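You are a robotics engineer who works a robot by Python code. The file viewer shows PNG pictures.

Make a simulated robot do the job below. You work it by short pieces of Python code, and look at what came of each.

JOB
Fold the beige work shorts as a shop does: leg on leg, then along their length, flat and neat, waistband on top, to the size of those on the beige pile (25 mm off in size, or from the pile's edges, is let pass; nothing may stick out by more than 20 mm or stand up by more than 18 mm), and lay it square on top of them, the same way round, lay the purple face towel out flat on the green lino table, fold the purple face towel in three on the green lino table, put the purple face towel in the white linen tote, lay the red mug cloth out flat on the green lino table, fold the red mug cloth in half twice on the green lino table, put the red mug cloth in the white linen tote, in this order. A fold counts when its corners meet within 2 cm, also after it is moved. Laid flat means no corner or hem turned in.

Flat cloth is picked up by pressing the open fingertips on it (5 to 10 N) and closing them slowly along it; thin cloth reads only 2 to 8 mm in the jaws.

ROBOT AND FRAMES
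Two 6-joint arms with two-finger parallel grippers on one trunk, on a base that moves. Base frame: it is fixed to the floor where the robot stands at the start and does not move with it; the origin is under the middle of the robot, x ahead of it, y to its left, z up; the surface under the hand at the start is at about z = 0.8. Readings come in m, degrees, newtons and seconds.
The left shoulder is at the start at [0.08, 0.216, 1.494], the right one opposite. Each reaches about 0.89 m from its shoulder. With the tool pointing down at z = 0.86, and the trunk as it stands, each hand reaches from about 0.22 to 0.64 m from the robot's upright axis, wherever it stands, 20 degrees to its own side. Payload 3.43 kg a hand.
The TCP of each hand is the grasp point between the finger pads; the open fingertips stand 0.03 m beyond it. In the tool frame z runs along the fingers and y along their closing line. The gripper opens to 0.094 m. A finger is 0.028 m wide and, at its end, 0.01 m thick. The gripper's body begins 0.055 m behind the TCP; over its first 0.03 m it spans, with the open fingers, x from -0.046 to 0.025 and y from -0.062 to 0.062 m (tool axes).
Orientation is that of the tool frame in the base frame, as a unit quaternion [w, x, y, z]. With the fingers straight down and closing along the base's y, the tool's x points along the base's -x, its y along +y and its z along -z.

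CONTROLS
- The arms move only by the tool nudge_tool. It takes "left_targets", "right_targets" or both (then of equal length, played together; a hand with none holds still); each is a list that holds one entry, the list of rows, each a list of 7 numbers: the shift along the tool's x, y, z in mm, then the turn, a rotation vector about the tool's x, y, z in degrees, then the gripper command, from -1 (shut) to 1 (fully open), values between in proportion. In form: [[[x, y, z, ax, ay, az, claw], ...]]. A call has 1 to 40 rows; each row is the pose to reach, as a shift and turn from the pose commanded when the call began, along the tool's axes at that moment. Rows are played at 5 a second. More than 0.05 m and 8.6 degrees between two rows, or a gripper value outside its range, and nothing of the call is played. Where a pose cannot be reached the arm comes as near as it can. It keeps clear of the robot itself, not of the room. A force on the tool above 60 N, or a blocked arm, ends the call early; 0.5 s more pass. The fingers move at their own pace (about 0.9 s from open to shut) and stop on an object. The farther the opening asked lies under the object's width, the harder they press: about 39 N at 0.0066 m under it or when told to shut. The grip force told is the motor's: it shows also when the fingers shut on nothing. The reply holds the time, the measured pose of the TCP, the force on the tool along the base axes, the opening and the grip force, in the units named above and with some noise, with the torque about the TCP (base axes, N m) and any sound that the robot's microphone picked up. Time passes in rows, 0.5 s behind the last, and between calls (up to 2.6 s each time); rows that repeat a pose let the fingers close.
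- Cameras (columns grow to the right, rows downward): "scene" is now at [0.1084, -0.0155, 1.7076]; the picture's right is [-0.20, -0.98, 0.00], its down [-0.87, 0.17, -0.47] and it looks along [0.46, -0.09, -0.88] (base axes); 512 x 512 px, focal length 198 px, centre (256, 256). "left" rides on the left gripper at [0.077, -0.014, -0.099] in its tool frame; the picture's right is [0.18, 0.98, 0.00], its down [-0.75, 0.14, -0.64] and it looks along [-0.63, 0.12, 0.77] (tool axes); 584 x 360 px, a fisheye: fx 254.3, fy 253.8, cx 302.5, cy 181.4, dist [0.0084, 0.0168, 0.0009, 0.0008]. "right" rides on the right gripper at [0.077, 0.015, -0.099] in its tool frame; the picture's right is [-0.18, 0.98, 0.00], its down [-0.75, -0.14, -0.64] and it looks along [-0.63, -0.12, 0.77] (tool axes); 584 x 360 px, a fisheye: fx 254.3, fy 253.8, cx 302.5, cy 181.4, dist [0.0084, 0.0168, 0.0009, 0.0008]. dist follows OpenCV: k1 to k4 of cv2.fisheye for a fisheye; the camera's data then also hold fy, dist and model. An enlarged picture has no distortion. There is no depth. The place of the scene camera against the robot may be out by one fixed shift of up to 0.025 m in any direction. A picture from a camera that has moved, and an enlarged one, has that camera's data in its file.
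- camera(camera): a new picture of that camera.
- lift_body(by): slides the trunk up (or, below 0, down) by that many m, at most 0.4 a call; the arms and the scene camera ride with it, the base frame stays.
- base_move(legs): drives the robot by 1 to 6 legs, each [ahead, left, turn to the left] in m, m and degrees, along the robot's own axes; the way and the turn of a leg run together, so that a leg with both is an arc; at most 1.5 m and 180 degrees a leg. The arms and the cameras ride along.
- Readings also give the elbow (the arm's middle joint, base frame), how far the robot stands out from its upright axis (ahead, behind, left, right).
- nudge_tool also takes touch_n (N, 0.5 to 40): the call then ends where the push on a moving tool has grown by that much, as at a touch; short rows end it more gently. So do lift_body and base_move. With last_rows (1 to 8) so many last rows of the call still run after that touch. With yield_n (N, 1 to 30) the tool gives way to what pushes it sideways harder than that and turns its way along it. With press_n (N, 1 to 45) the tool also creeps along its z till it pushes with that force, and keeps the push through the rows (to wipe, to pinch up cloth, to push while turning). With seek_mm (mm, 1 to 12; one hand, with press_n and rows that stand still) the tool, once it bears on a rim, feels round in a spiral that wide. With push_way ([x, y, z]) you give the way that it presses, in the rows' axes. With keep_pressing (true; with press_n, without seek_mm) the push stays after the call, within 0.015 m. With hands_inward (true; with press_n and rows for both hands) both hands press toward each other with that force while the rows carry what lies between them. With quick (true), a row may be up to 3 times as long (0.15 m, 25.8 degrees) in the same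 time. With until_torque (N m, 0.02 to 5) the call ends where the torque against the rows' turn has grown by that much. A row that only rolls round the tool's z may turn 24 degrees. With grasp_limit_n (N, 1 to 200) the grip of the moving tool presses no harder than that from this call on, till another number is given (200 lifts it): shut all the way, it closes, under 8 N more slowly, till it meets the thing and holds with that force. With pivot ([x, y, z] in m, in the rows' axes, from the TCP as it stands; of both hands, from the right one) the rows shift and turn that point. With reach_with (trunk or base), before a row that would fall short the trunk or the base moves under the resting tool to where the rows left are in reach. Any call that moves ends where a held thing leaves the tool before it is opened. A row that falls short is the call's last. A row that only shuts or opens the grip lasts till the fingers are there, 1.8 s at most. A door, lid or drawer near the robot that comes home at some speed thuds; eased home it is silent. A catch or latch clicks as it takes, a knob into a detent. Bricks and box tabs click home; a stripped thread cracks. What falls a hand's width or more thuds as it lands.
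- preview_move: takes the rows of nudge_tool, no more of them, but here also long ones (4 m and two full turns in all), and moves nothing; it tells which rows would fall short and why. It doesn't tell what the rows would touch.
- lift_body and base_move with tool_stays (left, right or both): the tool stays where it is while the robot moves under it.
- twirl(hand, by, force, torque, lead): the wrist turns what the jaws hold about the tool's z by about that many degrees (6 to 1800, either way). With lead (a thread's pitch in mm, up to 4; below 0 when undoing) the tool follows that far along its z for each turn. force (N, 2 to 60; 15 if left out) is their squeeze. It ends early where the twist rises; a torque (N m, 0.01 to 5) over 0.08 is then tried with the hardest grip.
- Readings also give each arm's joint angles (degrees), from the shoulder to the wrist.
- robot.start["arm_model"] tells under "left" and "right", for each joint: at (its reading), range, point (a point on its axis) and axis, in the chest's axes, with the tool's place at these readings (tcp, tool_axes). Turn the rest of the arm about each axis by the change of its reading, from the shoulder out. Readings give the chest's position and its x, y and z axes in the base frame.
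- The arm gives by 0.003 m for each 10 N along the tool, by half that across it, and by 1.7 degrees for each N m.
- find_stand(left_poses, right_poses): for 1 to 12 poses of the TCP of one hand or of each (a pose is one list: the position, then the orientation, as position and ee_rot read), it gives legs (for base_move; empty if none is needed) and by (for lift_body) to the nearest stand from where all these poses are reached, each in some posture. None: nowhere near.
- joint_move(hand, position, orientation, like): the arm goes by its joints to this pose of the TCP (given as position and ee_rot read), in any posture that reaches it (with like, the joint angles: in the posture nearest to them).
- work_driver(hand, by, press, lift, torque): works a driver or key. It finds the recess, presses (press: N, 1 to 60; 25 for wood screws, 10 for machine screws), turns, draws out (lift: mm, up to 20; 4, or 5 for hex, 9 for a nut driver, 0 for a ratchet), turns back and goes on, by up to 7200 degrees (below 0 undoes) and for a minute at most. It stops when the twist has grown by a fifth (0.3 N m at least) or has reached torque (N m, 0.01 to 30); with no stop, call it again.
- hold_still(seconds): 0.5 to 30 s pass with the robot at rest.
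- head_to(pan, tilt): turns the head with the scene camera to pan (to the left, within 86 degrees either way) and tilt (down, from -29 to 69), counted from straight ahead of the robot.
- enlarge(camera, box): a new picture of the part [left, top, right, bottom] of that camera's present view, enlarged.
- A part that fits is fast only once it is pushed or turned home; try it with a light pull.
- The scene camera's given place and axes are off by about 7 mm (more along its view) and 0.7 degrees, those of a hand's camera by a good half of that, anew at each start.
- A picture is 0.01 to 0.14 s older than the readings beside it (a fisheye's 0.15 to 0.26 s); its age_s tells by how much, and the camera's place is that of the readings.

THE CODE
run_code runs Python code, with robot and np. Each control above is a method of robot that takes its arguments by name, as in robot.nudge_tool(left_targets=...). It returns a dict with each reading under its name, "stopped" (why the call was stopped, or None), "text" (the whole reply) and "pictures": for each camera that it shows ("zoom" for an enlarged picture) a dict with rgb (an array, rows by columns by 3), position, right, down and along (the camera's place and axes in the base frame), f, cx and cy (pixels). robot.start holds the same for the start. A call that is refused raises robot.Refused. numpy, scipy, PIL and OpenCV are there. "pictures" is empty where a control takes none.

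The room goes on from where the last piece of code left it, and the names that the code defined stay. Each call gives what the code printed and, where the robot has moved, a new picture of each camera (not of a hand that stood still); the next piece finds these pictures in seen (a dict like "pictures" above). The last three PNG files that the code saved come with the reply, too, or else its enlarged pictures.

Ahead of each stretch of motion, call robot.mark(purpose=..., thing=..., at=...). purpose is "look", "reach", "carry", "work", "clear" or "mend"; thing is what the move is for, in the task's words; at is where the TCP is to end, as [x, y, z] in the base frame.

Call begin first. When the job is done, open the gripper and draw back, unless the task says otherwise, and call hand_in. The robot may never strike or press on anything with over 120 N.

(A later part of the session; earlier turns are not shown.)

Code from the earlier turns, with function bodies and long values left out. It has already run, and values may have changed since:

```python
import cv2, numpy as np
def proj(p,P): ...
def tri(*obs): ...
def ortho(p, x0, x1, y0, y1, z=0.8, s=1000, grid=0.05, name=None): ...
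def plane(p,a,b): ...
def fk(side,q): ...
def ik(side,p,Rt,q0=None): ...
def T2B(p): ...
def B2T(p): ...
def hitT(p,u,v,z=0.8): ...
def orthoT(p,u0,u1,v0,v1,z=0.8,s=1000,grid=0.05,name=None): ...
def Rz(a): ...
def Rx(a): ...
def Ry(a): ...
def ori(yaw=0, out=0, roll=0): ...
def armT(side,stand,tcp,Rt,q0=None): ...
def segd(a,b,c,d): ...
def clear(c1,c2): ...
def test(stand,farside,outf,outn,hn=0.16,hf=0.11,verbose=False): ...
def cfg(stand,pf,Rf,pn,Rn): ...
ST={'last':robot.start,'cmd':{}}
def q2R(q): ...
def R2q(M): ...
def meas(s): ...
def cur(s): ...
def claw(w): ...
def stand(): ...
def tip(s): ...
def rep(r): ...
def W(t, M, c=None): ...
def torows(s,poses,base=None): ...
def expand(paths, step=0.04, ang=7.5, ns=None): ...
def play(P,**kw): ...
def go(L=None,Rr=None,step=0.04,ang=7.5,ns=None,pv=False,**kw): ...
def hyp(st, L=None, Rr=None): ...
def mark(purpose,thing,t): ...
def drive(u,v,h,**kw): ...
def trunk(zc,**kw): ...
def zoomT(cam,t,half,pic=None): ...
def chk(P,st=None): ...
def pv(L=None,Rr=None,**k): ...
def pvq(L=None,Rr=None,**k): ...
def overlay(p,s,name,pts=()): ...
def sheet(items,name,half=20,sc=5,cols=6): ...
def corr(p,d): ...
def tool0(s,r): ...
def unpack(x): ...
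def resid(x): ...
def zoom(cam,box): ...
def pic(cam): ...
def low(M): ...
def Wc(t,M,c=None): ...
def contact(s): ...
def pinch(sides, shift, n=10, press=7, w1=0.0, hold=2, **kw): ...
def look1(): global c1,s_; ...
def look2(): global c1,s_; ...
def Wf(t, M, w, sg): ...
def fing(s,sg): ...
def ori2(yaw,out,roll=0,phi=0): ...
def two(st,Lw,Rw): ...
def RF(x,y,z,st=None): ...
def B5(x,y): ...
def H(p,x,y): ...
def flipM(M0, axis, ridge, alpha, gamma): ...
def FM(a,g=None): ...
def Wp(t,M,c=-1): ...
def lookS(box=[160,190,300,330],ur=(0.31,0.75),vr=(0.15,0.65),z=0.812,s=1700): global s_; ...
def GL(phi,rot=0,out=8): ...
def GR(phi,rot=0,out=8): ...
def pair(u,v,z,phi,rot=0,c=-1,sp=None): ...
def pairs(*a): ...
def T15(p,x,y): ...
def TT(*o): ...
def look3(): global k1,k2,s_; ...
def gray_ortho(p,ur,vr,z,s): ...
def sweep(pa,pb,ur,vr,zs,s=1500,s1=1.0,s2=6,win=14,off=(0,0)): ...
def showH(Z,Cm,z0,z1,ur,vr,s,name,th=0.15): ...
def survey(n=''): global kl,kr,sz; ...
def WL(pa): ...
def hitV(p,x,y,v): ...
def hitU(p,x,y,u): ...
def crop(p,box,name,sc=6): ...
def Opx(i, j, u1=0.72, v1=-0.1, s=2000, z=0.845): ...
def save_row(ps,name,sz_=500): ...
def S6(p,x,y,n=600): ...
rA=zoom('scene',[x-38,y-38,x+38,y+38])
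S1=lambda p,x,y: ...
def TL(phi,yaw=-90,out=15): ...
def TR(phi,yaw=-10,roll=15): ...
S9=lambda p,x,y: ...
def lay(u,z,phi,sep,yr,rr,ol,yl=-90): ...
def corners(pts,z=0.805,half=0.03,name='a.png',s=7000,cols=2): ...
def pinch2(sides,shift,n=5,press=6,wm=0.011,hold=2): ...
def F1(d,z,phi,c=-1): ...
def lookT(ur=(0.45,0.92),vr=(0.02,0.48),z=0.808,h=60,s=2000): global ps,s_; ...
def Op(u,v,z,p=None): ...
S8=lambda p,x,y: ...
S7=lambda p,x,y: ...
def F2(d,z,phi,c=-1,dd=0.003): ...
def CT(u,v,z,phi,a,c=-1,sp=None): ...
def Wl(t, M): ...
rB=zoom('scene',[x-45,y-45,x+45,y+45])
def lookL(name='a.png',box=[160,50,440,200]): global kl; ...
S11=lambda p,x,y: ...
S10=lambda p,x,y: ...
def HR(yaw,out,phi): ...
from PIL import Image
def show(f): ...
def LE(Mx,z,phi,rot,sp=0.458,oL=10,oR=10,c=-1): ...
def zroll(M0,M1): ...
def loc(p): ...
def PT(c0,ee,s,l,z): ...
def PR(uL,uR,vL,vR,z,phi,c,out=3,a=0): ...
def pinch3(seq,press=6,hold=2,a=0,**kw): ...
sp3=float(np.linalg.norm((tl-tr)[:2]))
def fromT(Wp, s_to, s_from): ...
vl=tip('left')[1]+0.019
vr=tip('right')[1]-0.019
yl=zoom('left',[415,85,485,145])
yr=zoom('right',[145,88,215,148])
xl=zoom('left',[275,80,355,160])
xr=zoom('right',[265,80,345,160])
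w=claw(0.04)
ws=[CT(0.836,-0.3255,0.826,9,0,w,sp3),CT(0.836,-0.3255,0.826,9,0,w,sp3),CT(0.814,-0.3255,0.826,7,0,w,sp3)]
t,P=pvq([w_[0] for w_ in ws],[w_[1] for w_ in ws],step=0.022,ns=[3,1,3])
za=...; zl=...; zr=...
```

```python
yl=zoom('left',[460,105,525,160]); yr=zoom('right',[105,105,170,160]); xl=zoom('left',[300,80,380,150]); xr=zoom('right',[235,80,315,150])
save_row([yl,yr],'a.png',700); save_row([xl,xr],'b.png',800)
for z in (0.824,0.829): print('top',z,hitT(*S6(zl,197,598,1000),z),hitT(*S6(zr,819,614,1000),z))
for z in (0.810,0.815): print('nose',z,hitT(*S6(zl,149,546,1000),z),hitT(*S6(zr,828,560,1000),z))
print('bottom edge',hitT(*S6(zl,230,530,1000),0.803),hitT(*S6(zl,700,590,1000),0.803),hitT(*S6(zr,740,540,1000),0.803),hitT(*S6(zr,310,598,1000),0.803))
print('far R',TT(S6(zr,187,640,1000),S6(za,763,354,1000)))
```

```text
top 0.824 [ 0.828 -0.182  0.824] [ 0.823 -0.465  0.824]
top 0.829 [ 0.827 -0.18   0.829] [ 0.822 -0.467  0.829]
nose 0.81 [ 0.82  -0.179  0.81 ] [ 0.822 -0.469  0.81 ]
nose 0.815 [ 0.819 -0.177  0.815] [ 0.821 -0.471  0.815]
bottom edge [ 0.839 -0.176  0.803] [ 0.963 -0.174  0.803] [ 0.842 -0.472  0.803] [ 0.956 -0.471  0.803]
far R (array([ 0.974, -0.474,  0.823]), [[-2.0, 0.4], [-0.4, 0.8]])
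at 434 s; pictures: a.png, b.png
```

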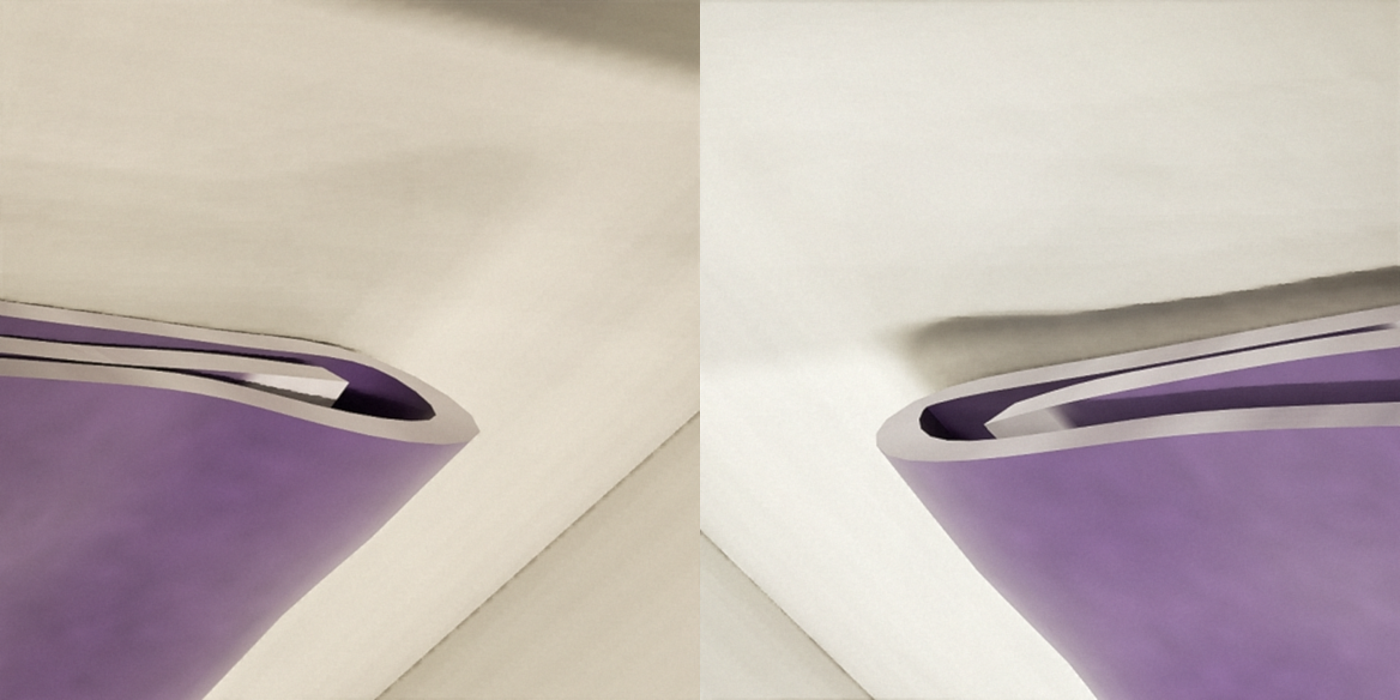

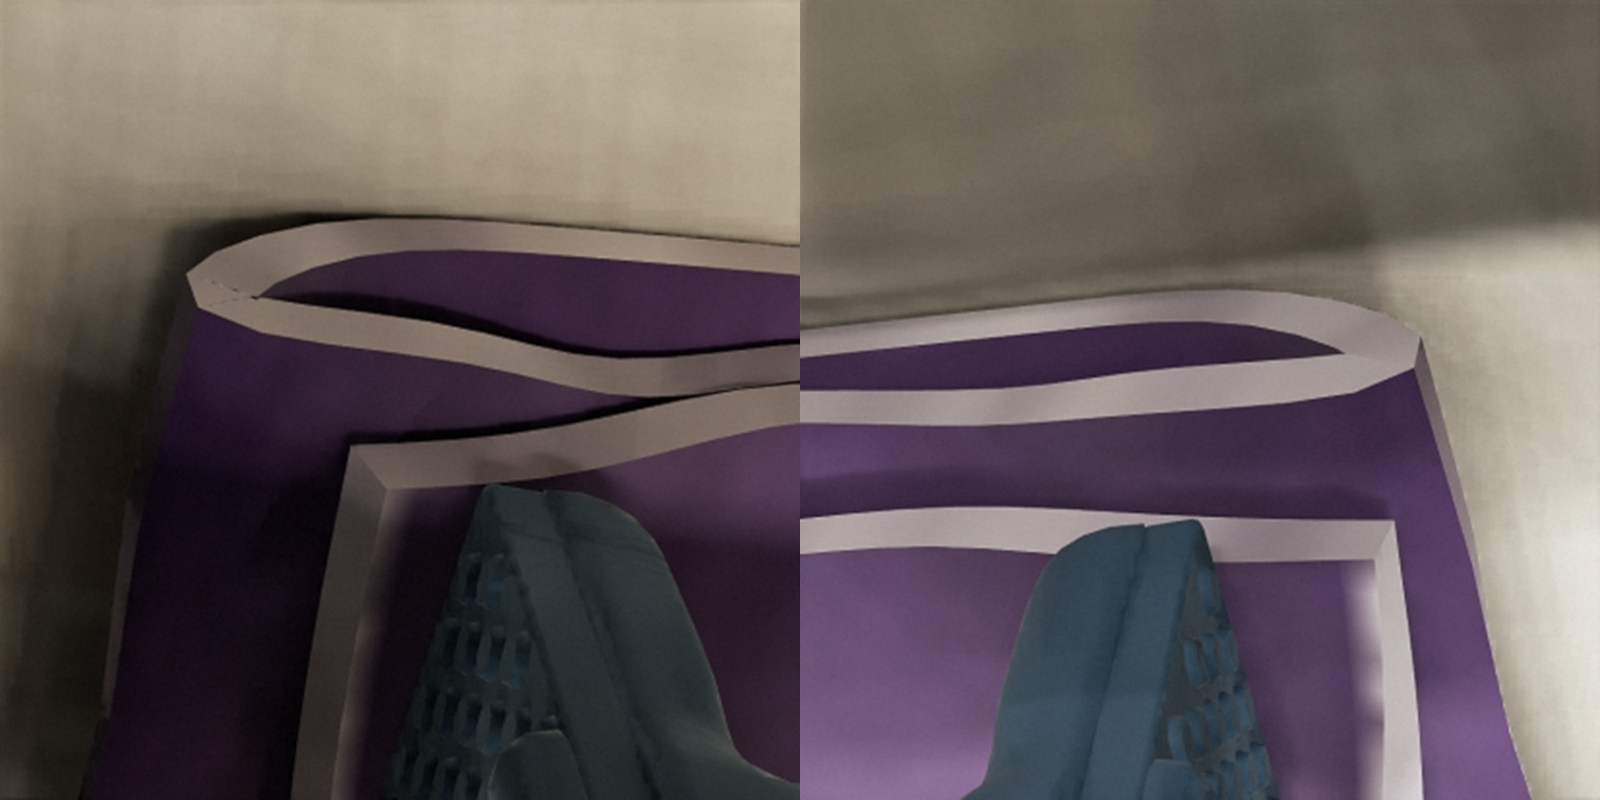

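```python
for v in (-0.173,-0.175,-0.177): print('L',v,hitV(*S6(yl,340,376,700),v),hitV(*S6(yl,458,424,700),v),hitV(*S6(yl,480,432,700),v))
for v in (-0.471,-0.474): print('R',v,hitV(*S6(yr,292,415,700),v),hitV(*S6(yr,198,432,700),v),hitV(*S6(yr,176,440,700),v))
def ang(p,a,b):
    f=lambda o:(lambda q:q/np.linalg.norm(q))(np.array([(o[1]-p['cx'])/p['f'],(o[2]-p['cy'])/p['f'],1]))
    return np.arccos(f(S6(p,*a,700))@f(S6(p,*b,700)))
print(ang(yl,(340,376),(458,424))*np.linalg.norm(B2T(yl['position'])-np.array([0.975,-0.175,0.818])))
```

```text
L -0.173 [ 0.97  -0.173  0.815] [ 0.978 -0.173  0.824] [ 0.98  -0.173  0.825]
L -0.175 [ 0.978 -0.175  0.81 ] [ 0.986 -0.175  0.819] [ 0.988 -0.175  0.821]
L -0.177 [ 0.985 -0.177  0.804] [ 0.993 -0.177  0.814] [ 0.995 -0.177  0.816]
R -0.471 [ 0.968 -0.471  0.816] [ 0.98  -0.471  0.817] [ 0.981 -0.471  0.819]
R -0.474 [ 0.96  -0.474  0.822] [ 0.971 -0.474  0.823] [ 0.973 -0.474  0.825]
0.012137916383921562
at 434 s; pictures: none, as the robot has not moved
```

```python
s=pic('scene'); rC=zoom('scene',[28,160,110,235]); save_row([rA,rB,rC],'a.png',660)
```

```text
at 434 s; pictures: a.png
```

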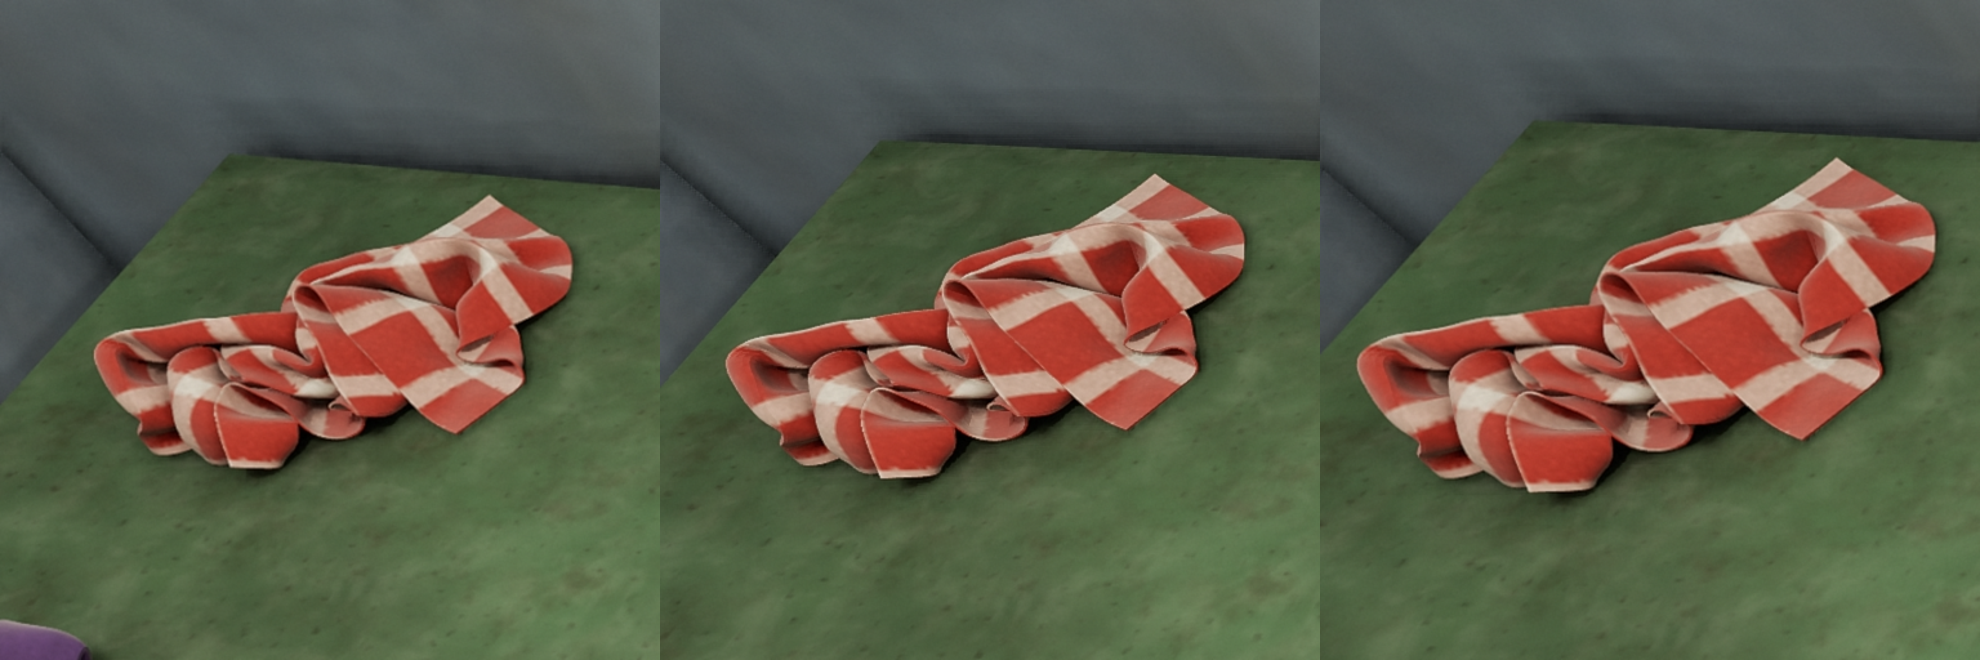

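```python
s0=stand(); s1=np.array([0.135,0.585,0,s0[3]])
w=claw(0.04)
fin=[fromT(x,s1,s0) for x in PR(0.72,0.72,0.585+0.20,0.585-0.12,0.95,28,w)]
ws=[CT(0.812,-0.3255,0.87,9,0,w,sp3),CT(0.795,-0.31,0.925,16,0,w,sp3+0.01),fin]
t,P=pvq([w_[0] for w_ in ws],[w_[1] for w_ in ws],step=0.04); print(t,len(P['left']))
if t.startswith('every'):
    mark('clear','purple face towel',fin[0][0])
    r=play(P)
    s=pic('scene'); za=zoom('scene',[255,165,365,245]); save_row([za],'a.png',1000)
```

```text
every row is in reach 9
t 436.8 stopped: None | stand [ 0.135 -0.17  -3.324  1.273]
  left tip [ 0.731 -0.005  0.949] F [0.1 1.5 1.4] w 0.0396 g 0.1 q [-0.6, 19.6, 0.0, 118.8, 2.9, -110.2, -88.4]
  right tip [ 0.712 -0.323  0.95 ] F [ 1.7  1.4 -0.2] w 0.0399 g 0.0 q [-12.0, 20.8, 0.0, 117.1, -2.7, -110.0, -80.7]
   left joints allow a turn about the tool's z of: [80.0, -260.0] / right joints allow a turn about the tool's z of: [250.0, -90.0]
at 437 s; pictures: scene, right, left, a.png
```

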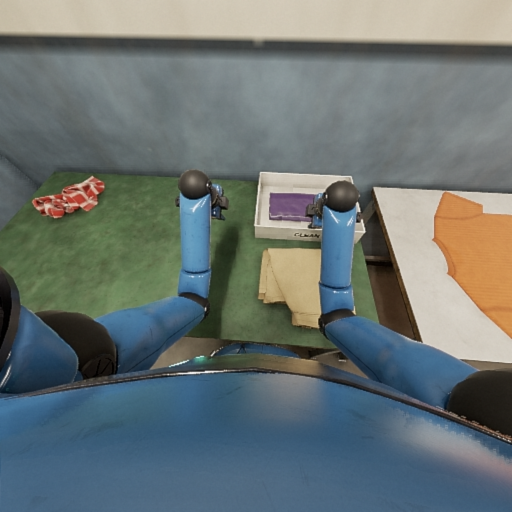

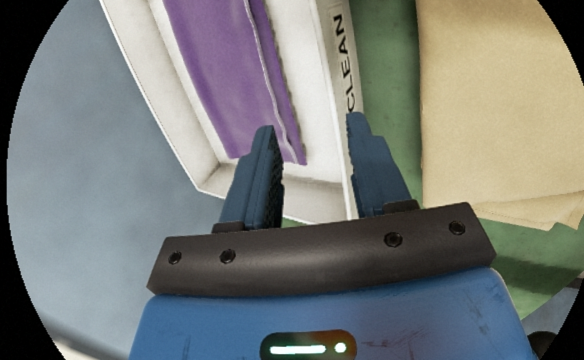

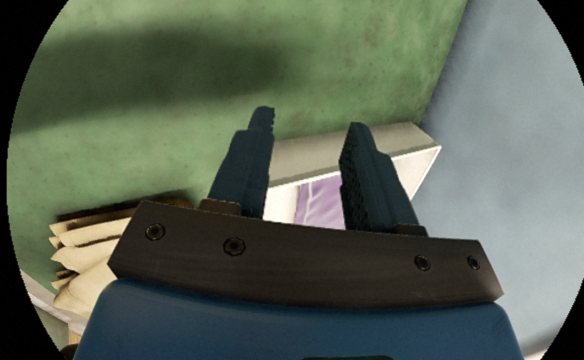

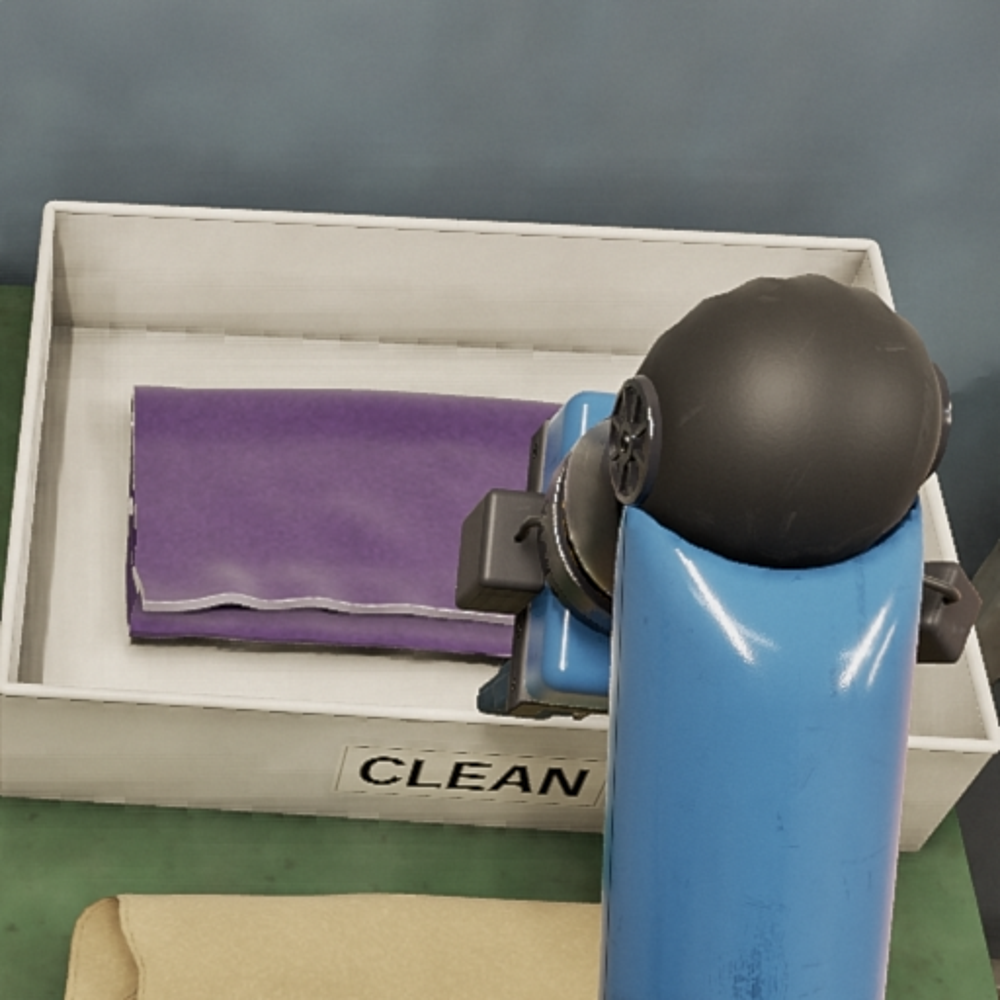

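```python
za=zoom('scene',[262,205,287,228]); zb=zoom('right',[275,135,325,180]); zc=zoom('left',[280,160,360,235]); save_row([za,zb,zc],'a.png',660)
```

```text
at 437 s; pictures: a.png
```

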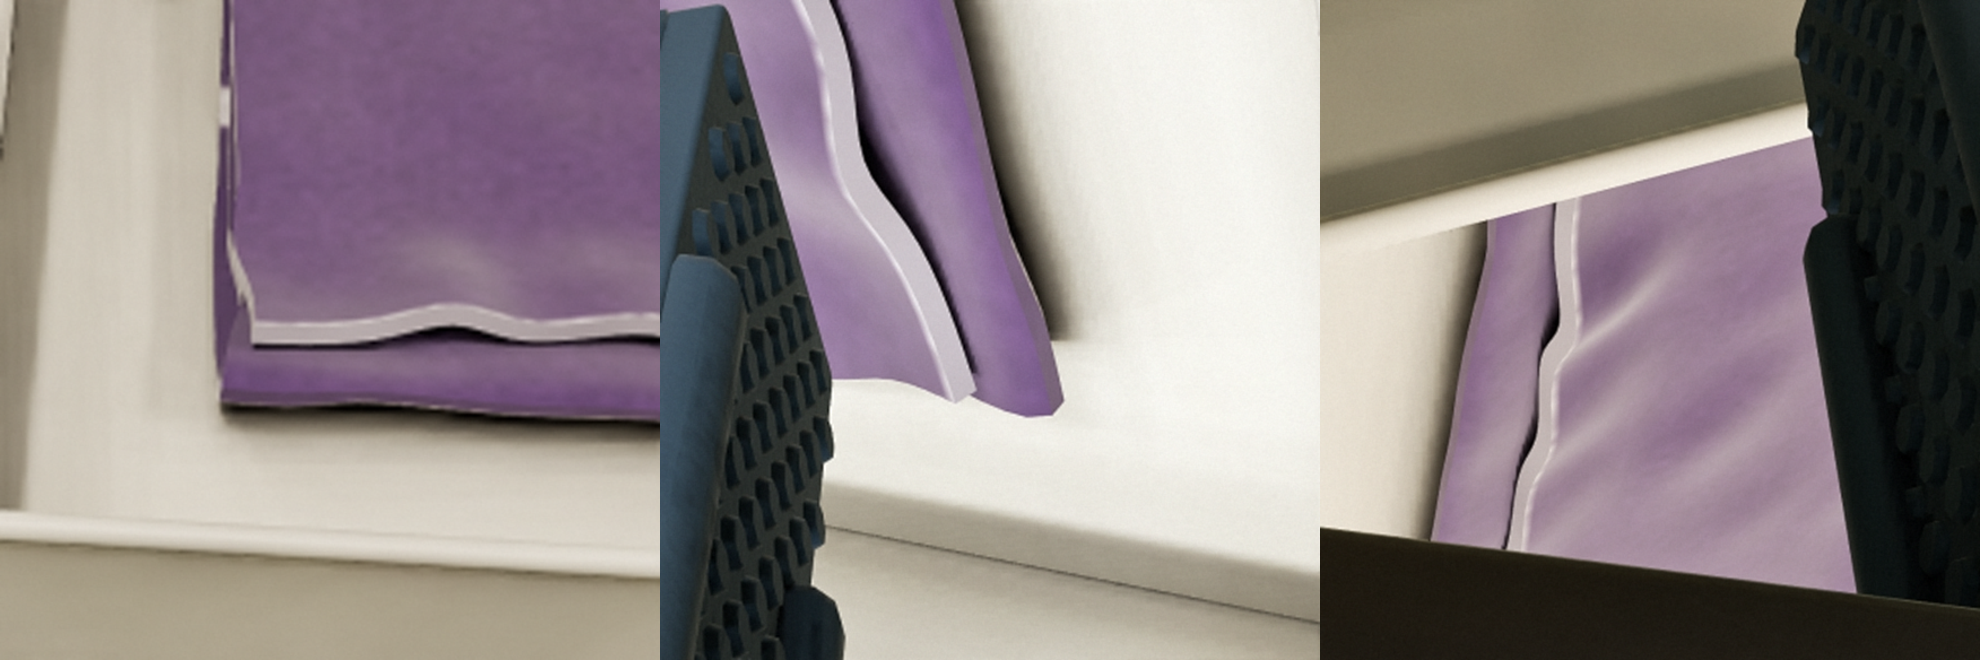

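```python
a=TT(S6(za,252,333,660),S6(zb,965-660,396,660)); b=TT(S6(za,221,401,660),S6(zb,1058-660,409,660)); print(a,b,np.linalg.norm(a[0]-b[0]))
```

```text
(array([ 0.826, -0.185,  0.83 ]), [[0.1, -2.4], [3.8, -1.5]]) (array([ 0.814, -0.179,  0.823]), [[-0.1, -5.7], [8.6, -3.4]]) 0.014875516512683682
at 437 s; pictures: none, as the robot has not moved
```

```python
mark('reach','red mug cloth',(0.72,0.785,0.92))
r=drive(0.135,0.585,0)
s=pic('scene'); x,y=proj(s,T2B((0.89,0.76,0.82))); rD=zoom('scene',[x-40,y-40,x+40,y+40]); save_row([rD],'a.png',1200)
```

```text
t 441.5 stopped: None | stand [ 0.135  0.585 -0.019  1.273]
  left tip [0.72  0.784 0.95 ] F [-0.   0.1 -0.8] w 0.0396 g 0.0 q [-0.6, 19.5, 0.0, 118.9, 2.9, -110.3, -88.4]
  right tip [0.719 0.466 0.95 ] F [ 1.1  1.1 -0.1] w 0.0399 g 0.1 q [-12.0, 20.8, 0.0, 117.1, -2.7, -110.0, -80.7]
at 441 s; pictures: scene, right, left, a.png
```

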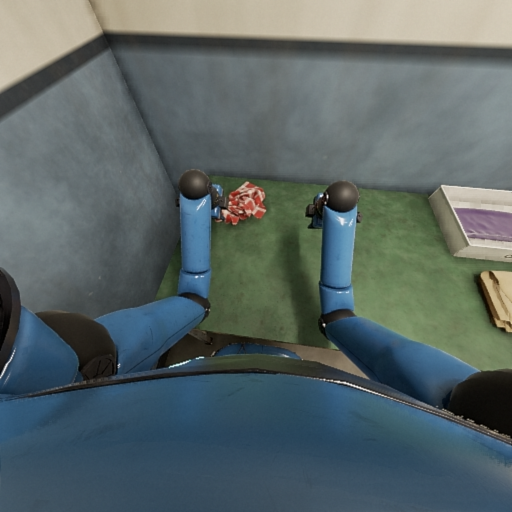

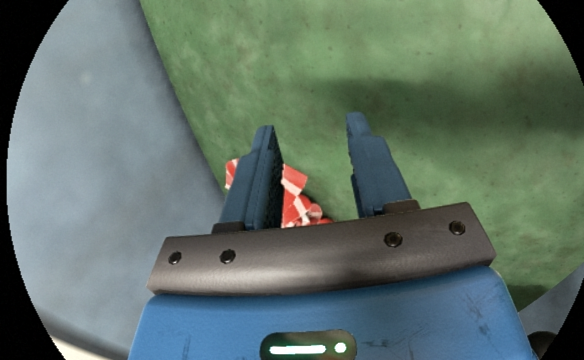

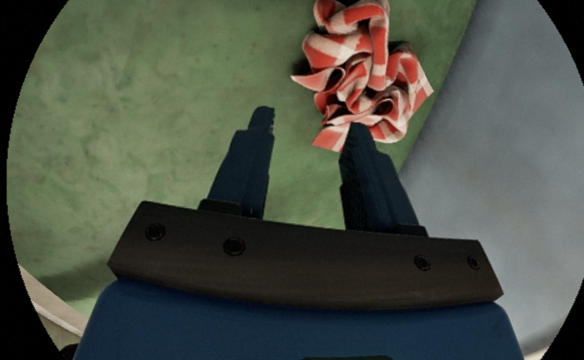

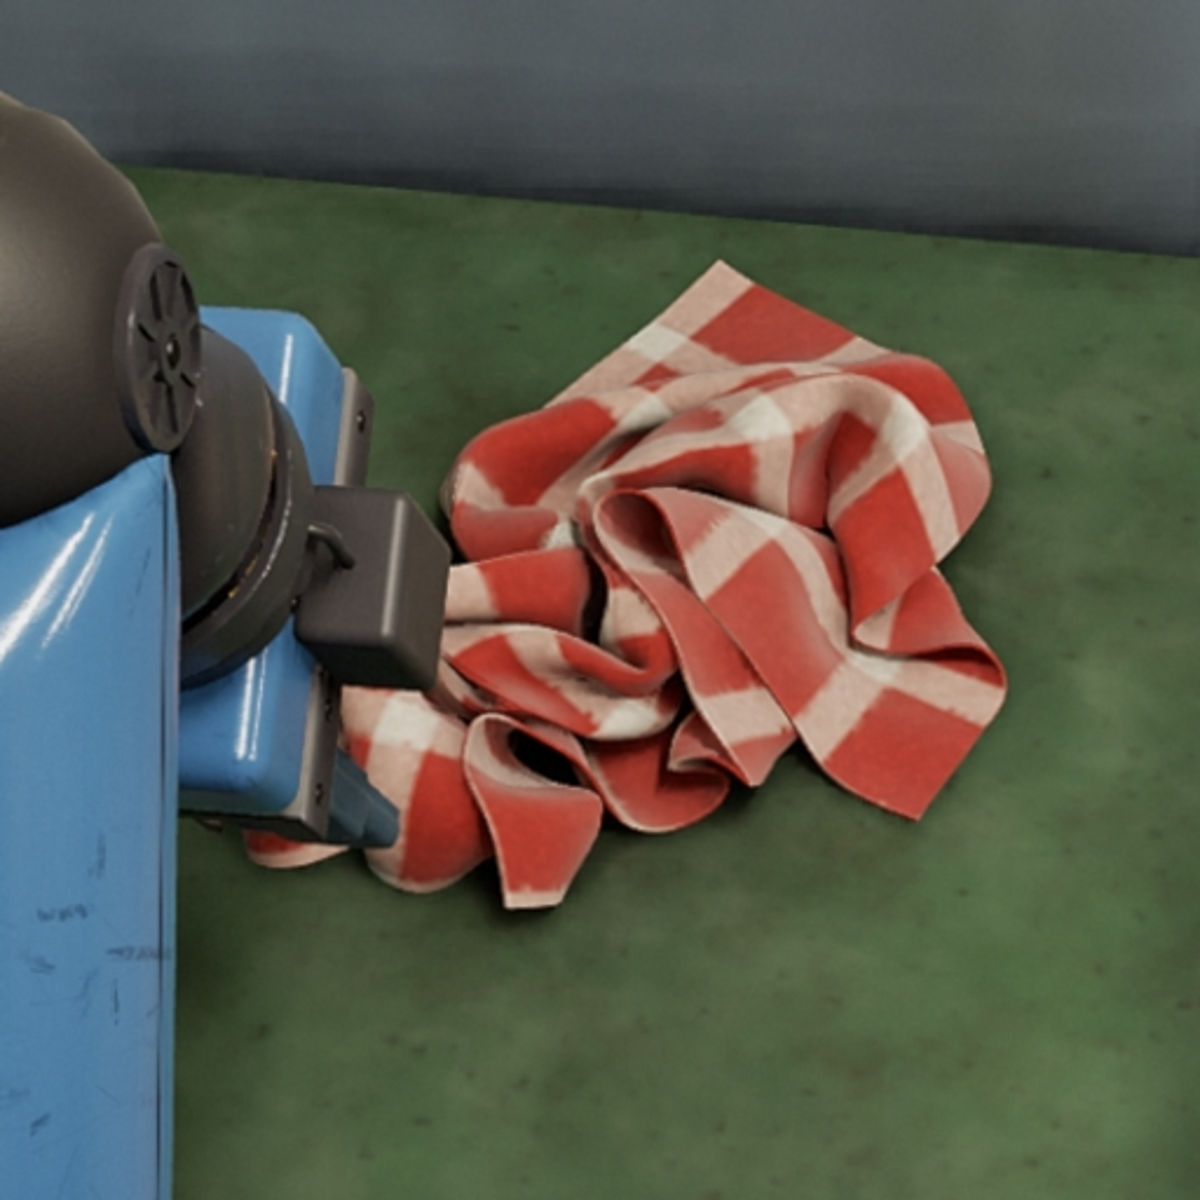

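```python
rL=zoom('left',[280,0,440,160]); save_row([rL],'b.png',1400)
rR=zoom('right',[215,140,345,240]); save_row([rR],'c.png',1000)
```

```text
at 441 s; pictures: b.png, c.png
```

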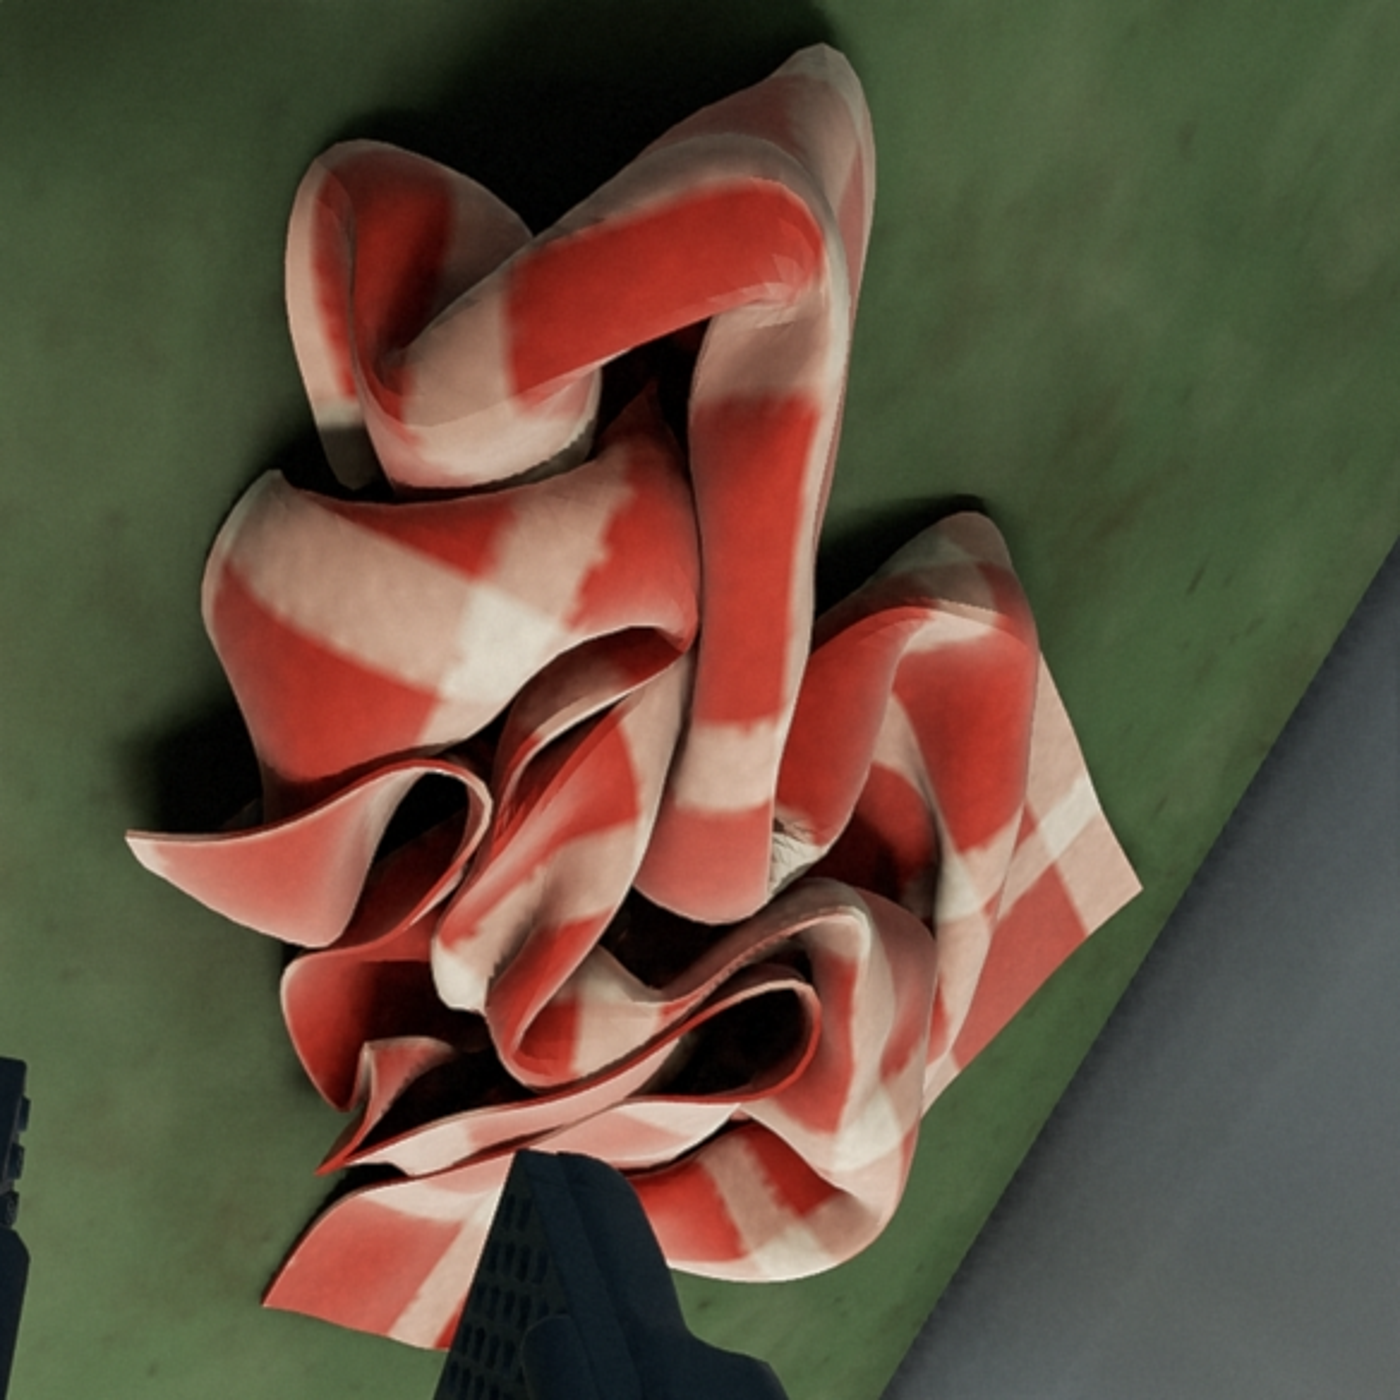

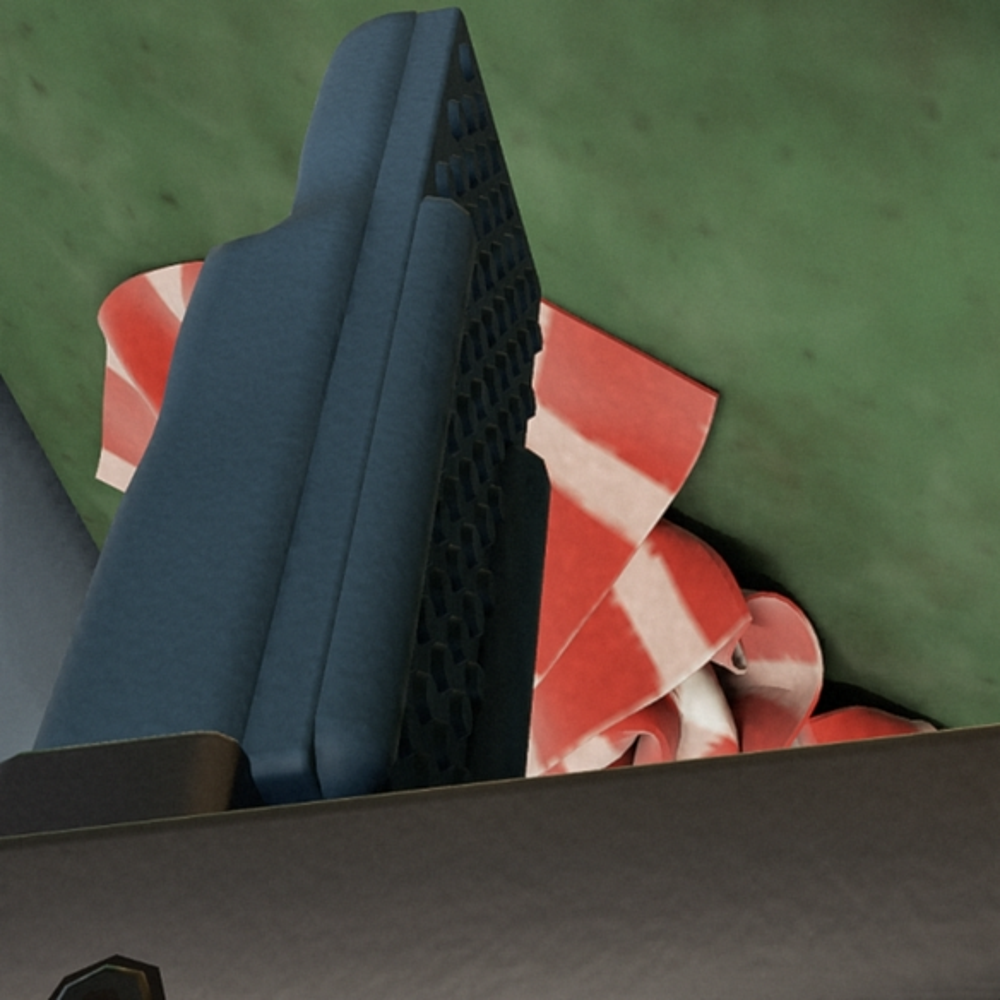

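```python
D=lambda x,y:S6(rD,x,y,1200); Lf=lambda x,y:S6(rL,x,y,1400); Rf=lambda x,y:S6(rR,x,y,1000)
print('A',TT(D(919,820),Lf(263,1303),Rf(719,393)))
print('B',TT(D(504,908),Lf(127,832)), TT(D(504,908),S6(rC,1528-1320,491,660)))
print('C',TT(D(720,261),Lf(1142,888),Rf(96,476)))
for nm,a,b in [('e1a',(497,850),(200,835)),('e1b',(478,805),(270,826)),('e1c',(465,760),(370,772)),('e1d',(490,715),(470,780)),('e2a',(560,905),(160,878)),('e2b',(600,800),(325,945)),('A-left',(793,722),(520,1150)),('A-left2',(830,780),(340,1205)),('A-right',(985,727),(395,1335))]:
    print(nm,TT(D(*a),Lf(*b)))
s=pic('scene'); x,y=proj(s,T2B((0.80,0.785,0.825))); b1=zoom('scene',[x-11,y-11,x+11,y+11]); b2=zoom('left',[282,55,342,115]); 
im=rC['rgb']; n=im.shape[0]; Image.fromarray(im[int(n*.5):int(n*.8),int(n*.22):int(n*.52)]).resize((700,700),Image.BICUBIC).save('c.png')
save_row([b1,b2],'a.png',900)
```

```text
A (array([0.832, 0.659, 0.804]), [[-2.7, -0.8], [-1.3, 2.1], [-0.6, -3.3]])
B (array([0.773, 0.77 , 0.818]), [[0.2, -0.1], [-0.3, -0.1]]) (array([0.771, 0.769, 0.824]), [[0.3, -3.1], [0.5, 2.9]])
C (array([1.064, 0.752, 0.809]), [[-2.7, -1.2], [0.0, 3.3], [2.4, -3.1]])
e1a (array([0.782, 0.774, 0.83 ]), [[-0.9, 2.9], [4.8, 2.8]])
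e1b (array([0.788, 0.779, 0.841]), [[-1.1, 3.8], [6.4, 3.4]])
e1c (array([0.805, 0.786, 0.838]), [[-0.9, 4.3], [7.0, 3.4]])
e1d (array([0.829, 0.784, 0.832]), [[-0.5, 3.6], [5.6, 2.2]])
e2a (array([0.787, 0.758, 0.805]), [[0.4, -0.8], [-1.4, -0.7]])
e2b (array([0.817, 0.75 , 0.817]), [[0.1, 0.3], [0.3, 0.2]])
A-left (array([0.875, 0.7  , 0.808]), [[0.2, -14.1], [-18.5, -4.2]])
A-left2 (array([0.844, 0.685, 0.804]), [[0.3, -1.3], [-1.9, -0.6]])
A-right (array([0.876, 0.641, 0.8  ]), [[0.3, -1.9], [-2.3, -0.7]])
at 441 s; pictures: c.png, a.png
```

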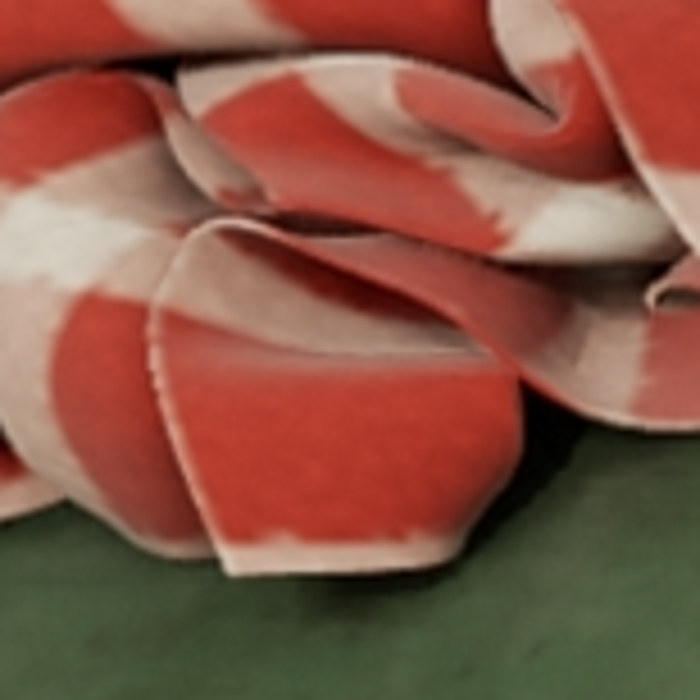

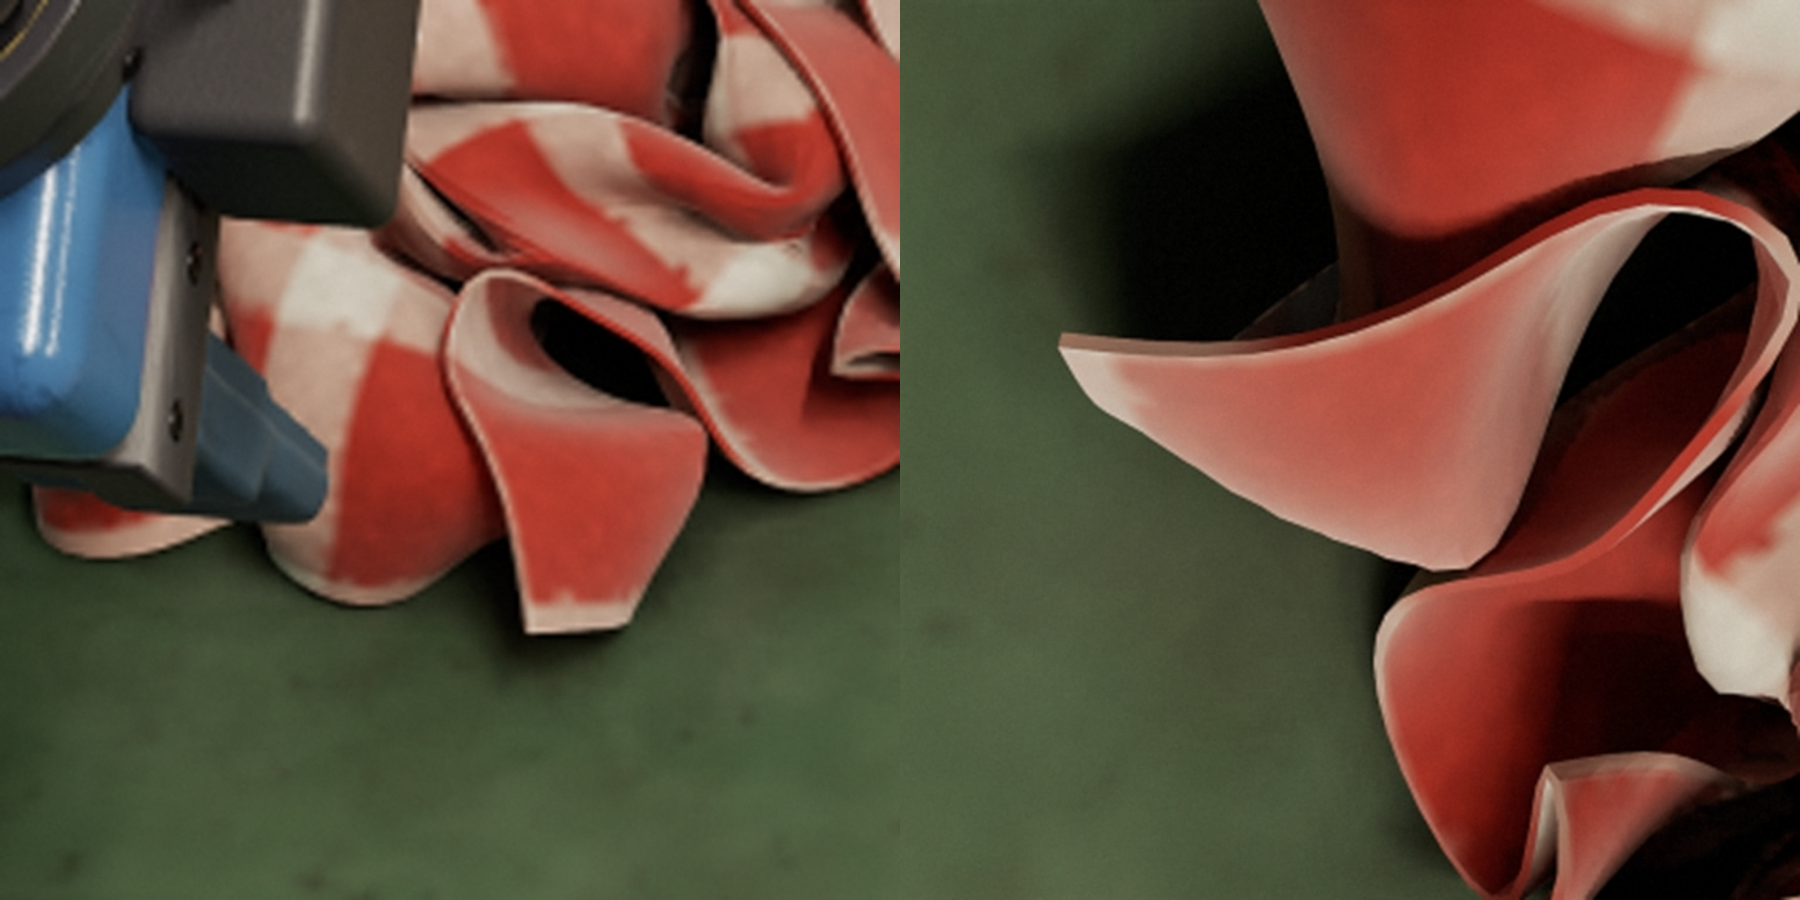

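```python
print([l for l in ST['last']['text'].split('\n') if 'stand' in l or 'trunk' in l or 'chest' in l])
def ZY(z,y):
    z=np.array(z,float); z/=np.linalg.norm(z); y=np.array(y,float); y-=z*(y@z); y/=np.linalg.norm(y); return np.column_stack([np.cross(y,z),y,z])
MB=ZY((0.56,-0.33,-0.76),(0.2,0.92,-0.3)); print(MB)
tB=np.array([0.794,0.764,0.812])
A=np.array([0.832,0.659]); eAB=np.array([0.40,0.917]); eAC=np.array([0.917,-0.40])
for zc in (1.273,1.23):
  for vb in (0.585,0.60):
    s2=np.array([0.135,vb,0,zc])
    for out in (20,30,38):
        MA=GR(2,-23.5,out); g=A+0.011*eAC+0.008*eAB
        print(zc,vb,out,end=' '); two(s2,W(tB,MB),Wc(np.array([g[0],g[1],0.80]),MA))
```

```text
['trunk travel left (down, up): [-0.605, 0.235]', 'stands out: [0.61, 0.37, 0.37, 0.37]', 'chest position: [0.3224, 0.5067, 1.273]', 'chest axes: [[0.9425, -0.3341, -0.0001], [0.3341, 0.9425, 0.0008], [-0.0002, -0.0008, 1.0]]']
[[-0.808  0.182  0.56 ]
 [-0.016  0.944 -0.33 ]
 [-0.589 -0.276 -0.76 ]]
1.273 0.585 20 L [  5.  16.  91.  23. -73. -11.] 0.0 R [-21.  63.  12.  15. -60. -51.] 2.4 clear 0.073 elb 0.93
1.273 0.585 30 L [  5.  16.  91.  23. -73. -11.] 0.0 R [-19.  50.  37.  23. -66. -54.] 0.0 clear 0.082 elb 0.93
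1.273 0.585 38 L [  5.  16.  91.  23. -73. -11.] 0.0 R [-17.  44.  44.  30. -64. -58.] 0.0 clear 0.090 elb 0.93
1.273 0.6 20 L [  3.  16.  91.  22. -73.  -9.] 0.0 R [-20.  59.  21.  14. -65. -51.] 0.0 clear 0.073 elb 0.93
1.273 0.6 30 L [  3.  16.  91.  22. -73.  -9.] 0.0 R [-18.  48.  40.  23. -68. -54.] 0.0 clear 0.082 elb 0.93
1.273 0.6 38 L [  3.  16.  91.  22. -73.  -9.] 0.0 R [-15.  43.  46.  31. -65. -59.] 0.0 clear 0.090 elb 0.93
1.23 0.585 20 L [  5.  17.  96.  23. -80.  -8.] 0.0 R [-21.  57.  33.  13. -75. -47.] 0.0 clear 0.073 elb 0.90
1.23 0.585 30 L [  5.  17.  96.  23. -80.  -8.] 0.0 R [-19.  48.  47.  21. -74. -50.] 0.0 clear 0.082 elb 0.90
1.23 0.585 38 L [  5.  17.  96.  23. -80.  -8.] 0.0 R [-17.  44.  53.  29. -71. -54.] 0.0 clear 0.090 elb 0.90
1.23 0.6 20 L [  3.  17.  97.  22. -79.  -6.] 0.0 R [-20.  55.  38.  13. -77. -48.] 0.0 clear 0.073 elb 0.90
1.23 0.6 30 L [  3.  17.  97.  22. -79.  -6.] 0.0 R [-18.  47.  50.  22. -76. -51.] 0.0 clear 0.082 elb 0.90
1.23 0.6 38 L [  3.  17.  97.  22. -79.  -6.] 0.0 R [-15.  43.  55.  29. -72. -54.] 0.0 clear 0.090 elb 0.90
at 441 s; pictures: none, as the robot has not moved
```

```python
tB=np.array([0.792,0.766,0.820]); MA=GR(2,-23.5,30); gA=A+0.0115*eAC+0.010*eAB
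wA=claw(0.032); wB=claw(0.03)
Lw=[W(tB-0.035*MB[:,2],MB,wB)]; Rw=[Wc(np.array([gA[0]-0.02,gA[1]-0.04,0.875]),GR(7,-20,26),wA),Wc(np.array([gA[0],gA[1],0.822]),MA,wA)]
pl,Ml=cur('left'); Lw=[W(tB-0.07*MB[:,2],zroll(Ml,MB)(0.8),wB)]+Lw
t,P=pvq(Lw,Rw,step=0.035,ang=8.5); print(t,len(P['left'])); chk(P)
```

```text
every row is in reach 12
0 [   0.   19.  117.    5. -109.  -81.] 0.0 [ -13.   23.  112.   -1. -109.  -76.] 0.0 clear 0.215 elb 0.94 0.95
1 [   2.   19.  116.    7. -107.  -73.] 0.0 [ -14.   25.  108.    1. -107.  -72.] 0.0 clear 0.203 elb 0.94 0.96
2 [   3.   18.  115.   10. -105.  -66.] 0.0 [ -15.   27.  103.    3. -105.  -69.] 0.0 clear 0.192 elb 0.94 0.97
3 [   4.   17.  113.   12. -102.  -59.] 0.0 [ -15.   29.   97.    5. -103.  -65.] 0.0 clear 0.181 elb 0.94 0.97
4 [   4.   17.  112.   14. -100.  -52.] 0.0 [ -16.   31.   92.    7. -100.  -62.] 0.0 clear 0.170 elb 0.94 0.98
5 [  5.  16. 111.  16. -97. -45.] 0.0 [-16.  34.  86.   9. -97. -59.] 0.0 clear 0.161 elb 0.94 0.99
6 [  6.  15. 110.  17. -94. -38.] 0.0 [-17.  36.  80.  12. -94. -56.] 0.0 clear 0.152 elb 0.93 1.00
7 [  7.  14. 108.  19. -91. -31.] 0.0 [-17.  39.  73.  14. -90. -54.] 0.0 clear 0.144 elb 0.93 1.01
8 [  7.  14. 107.  20. -88. -25.] 0.0 [-18.  42.  66.  16. -86. -52.] 0.0 clear 0.137 elb 0.93 1.03
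9 [  7.  14. 105.  21. -86. -19.] 0.0 [-18.  44.  59.  18. -81. -51.] 0.0 clear 0.125 elb 0.93 1.04
10 [  7.  14. 102.  23. -83. -14.] 0.0 [-19.  46.  51.  20. -76. -51.] 0.0 clear 0.114 elb 0.93 1.05
11 [  7.  14. 100.  24. -81.  -9.] 0.0 [-19.  49.  42.  22. -70. -52.] 0.0 clear 0.104 elb 0.93 1.06
at 441 s; pictures: scene
```

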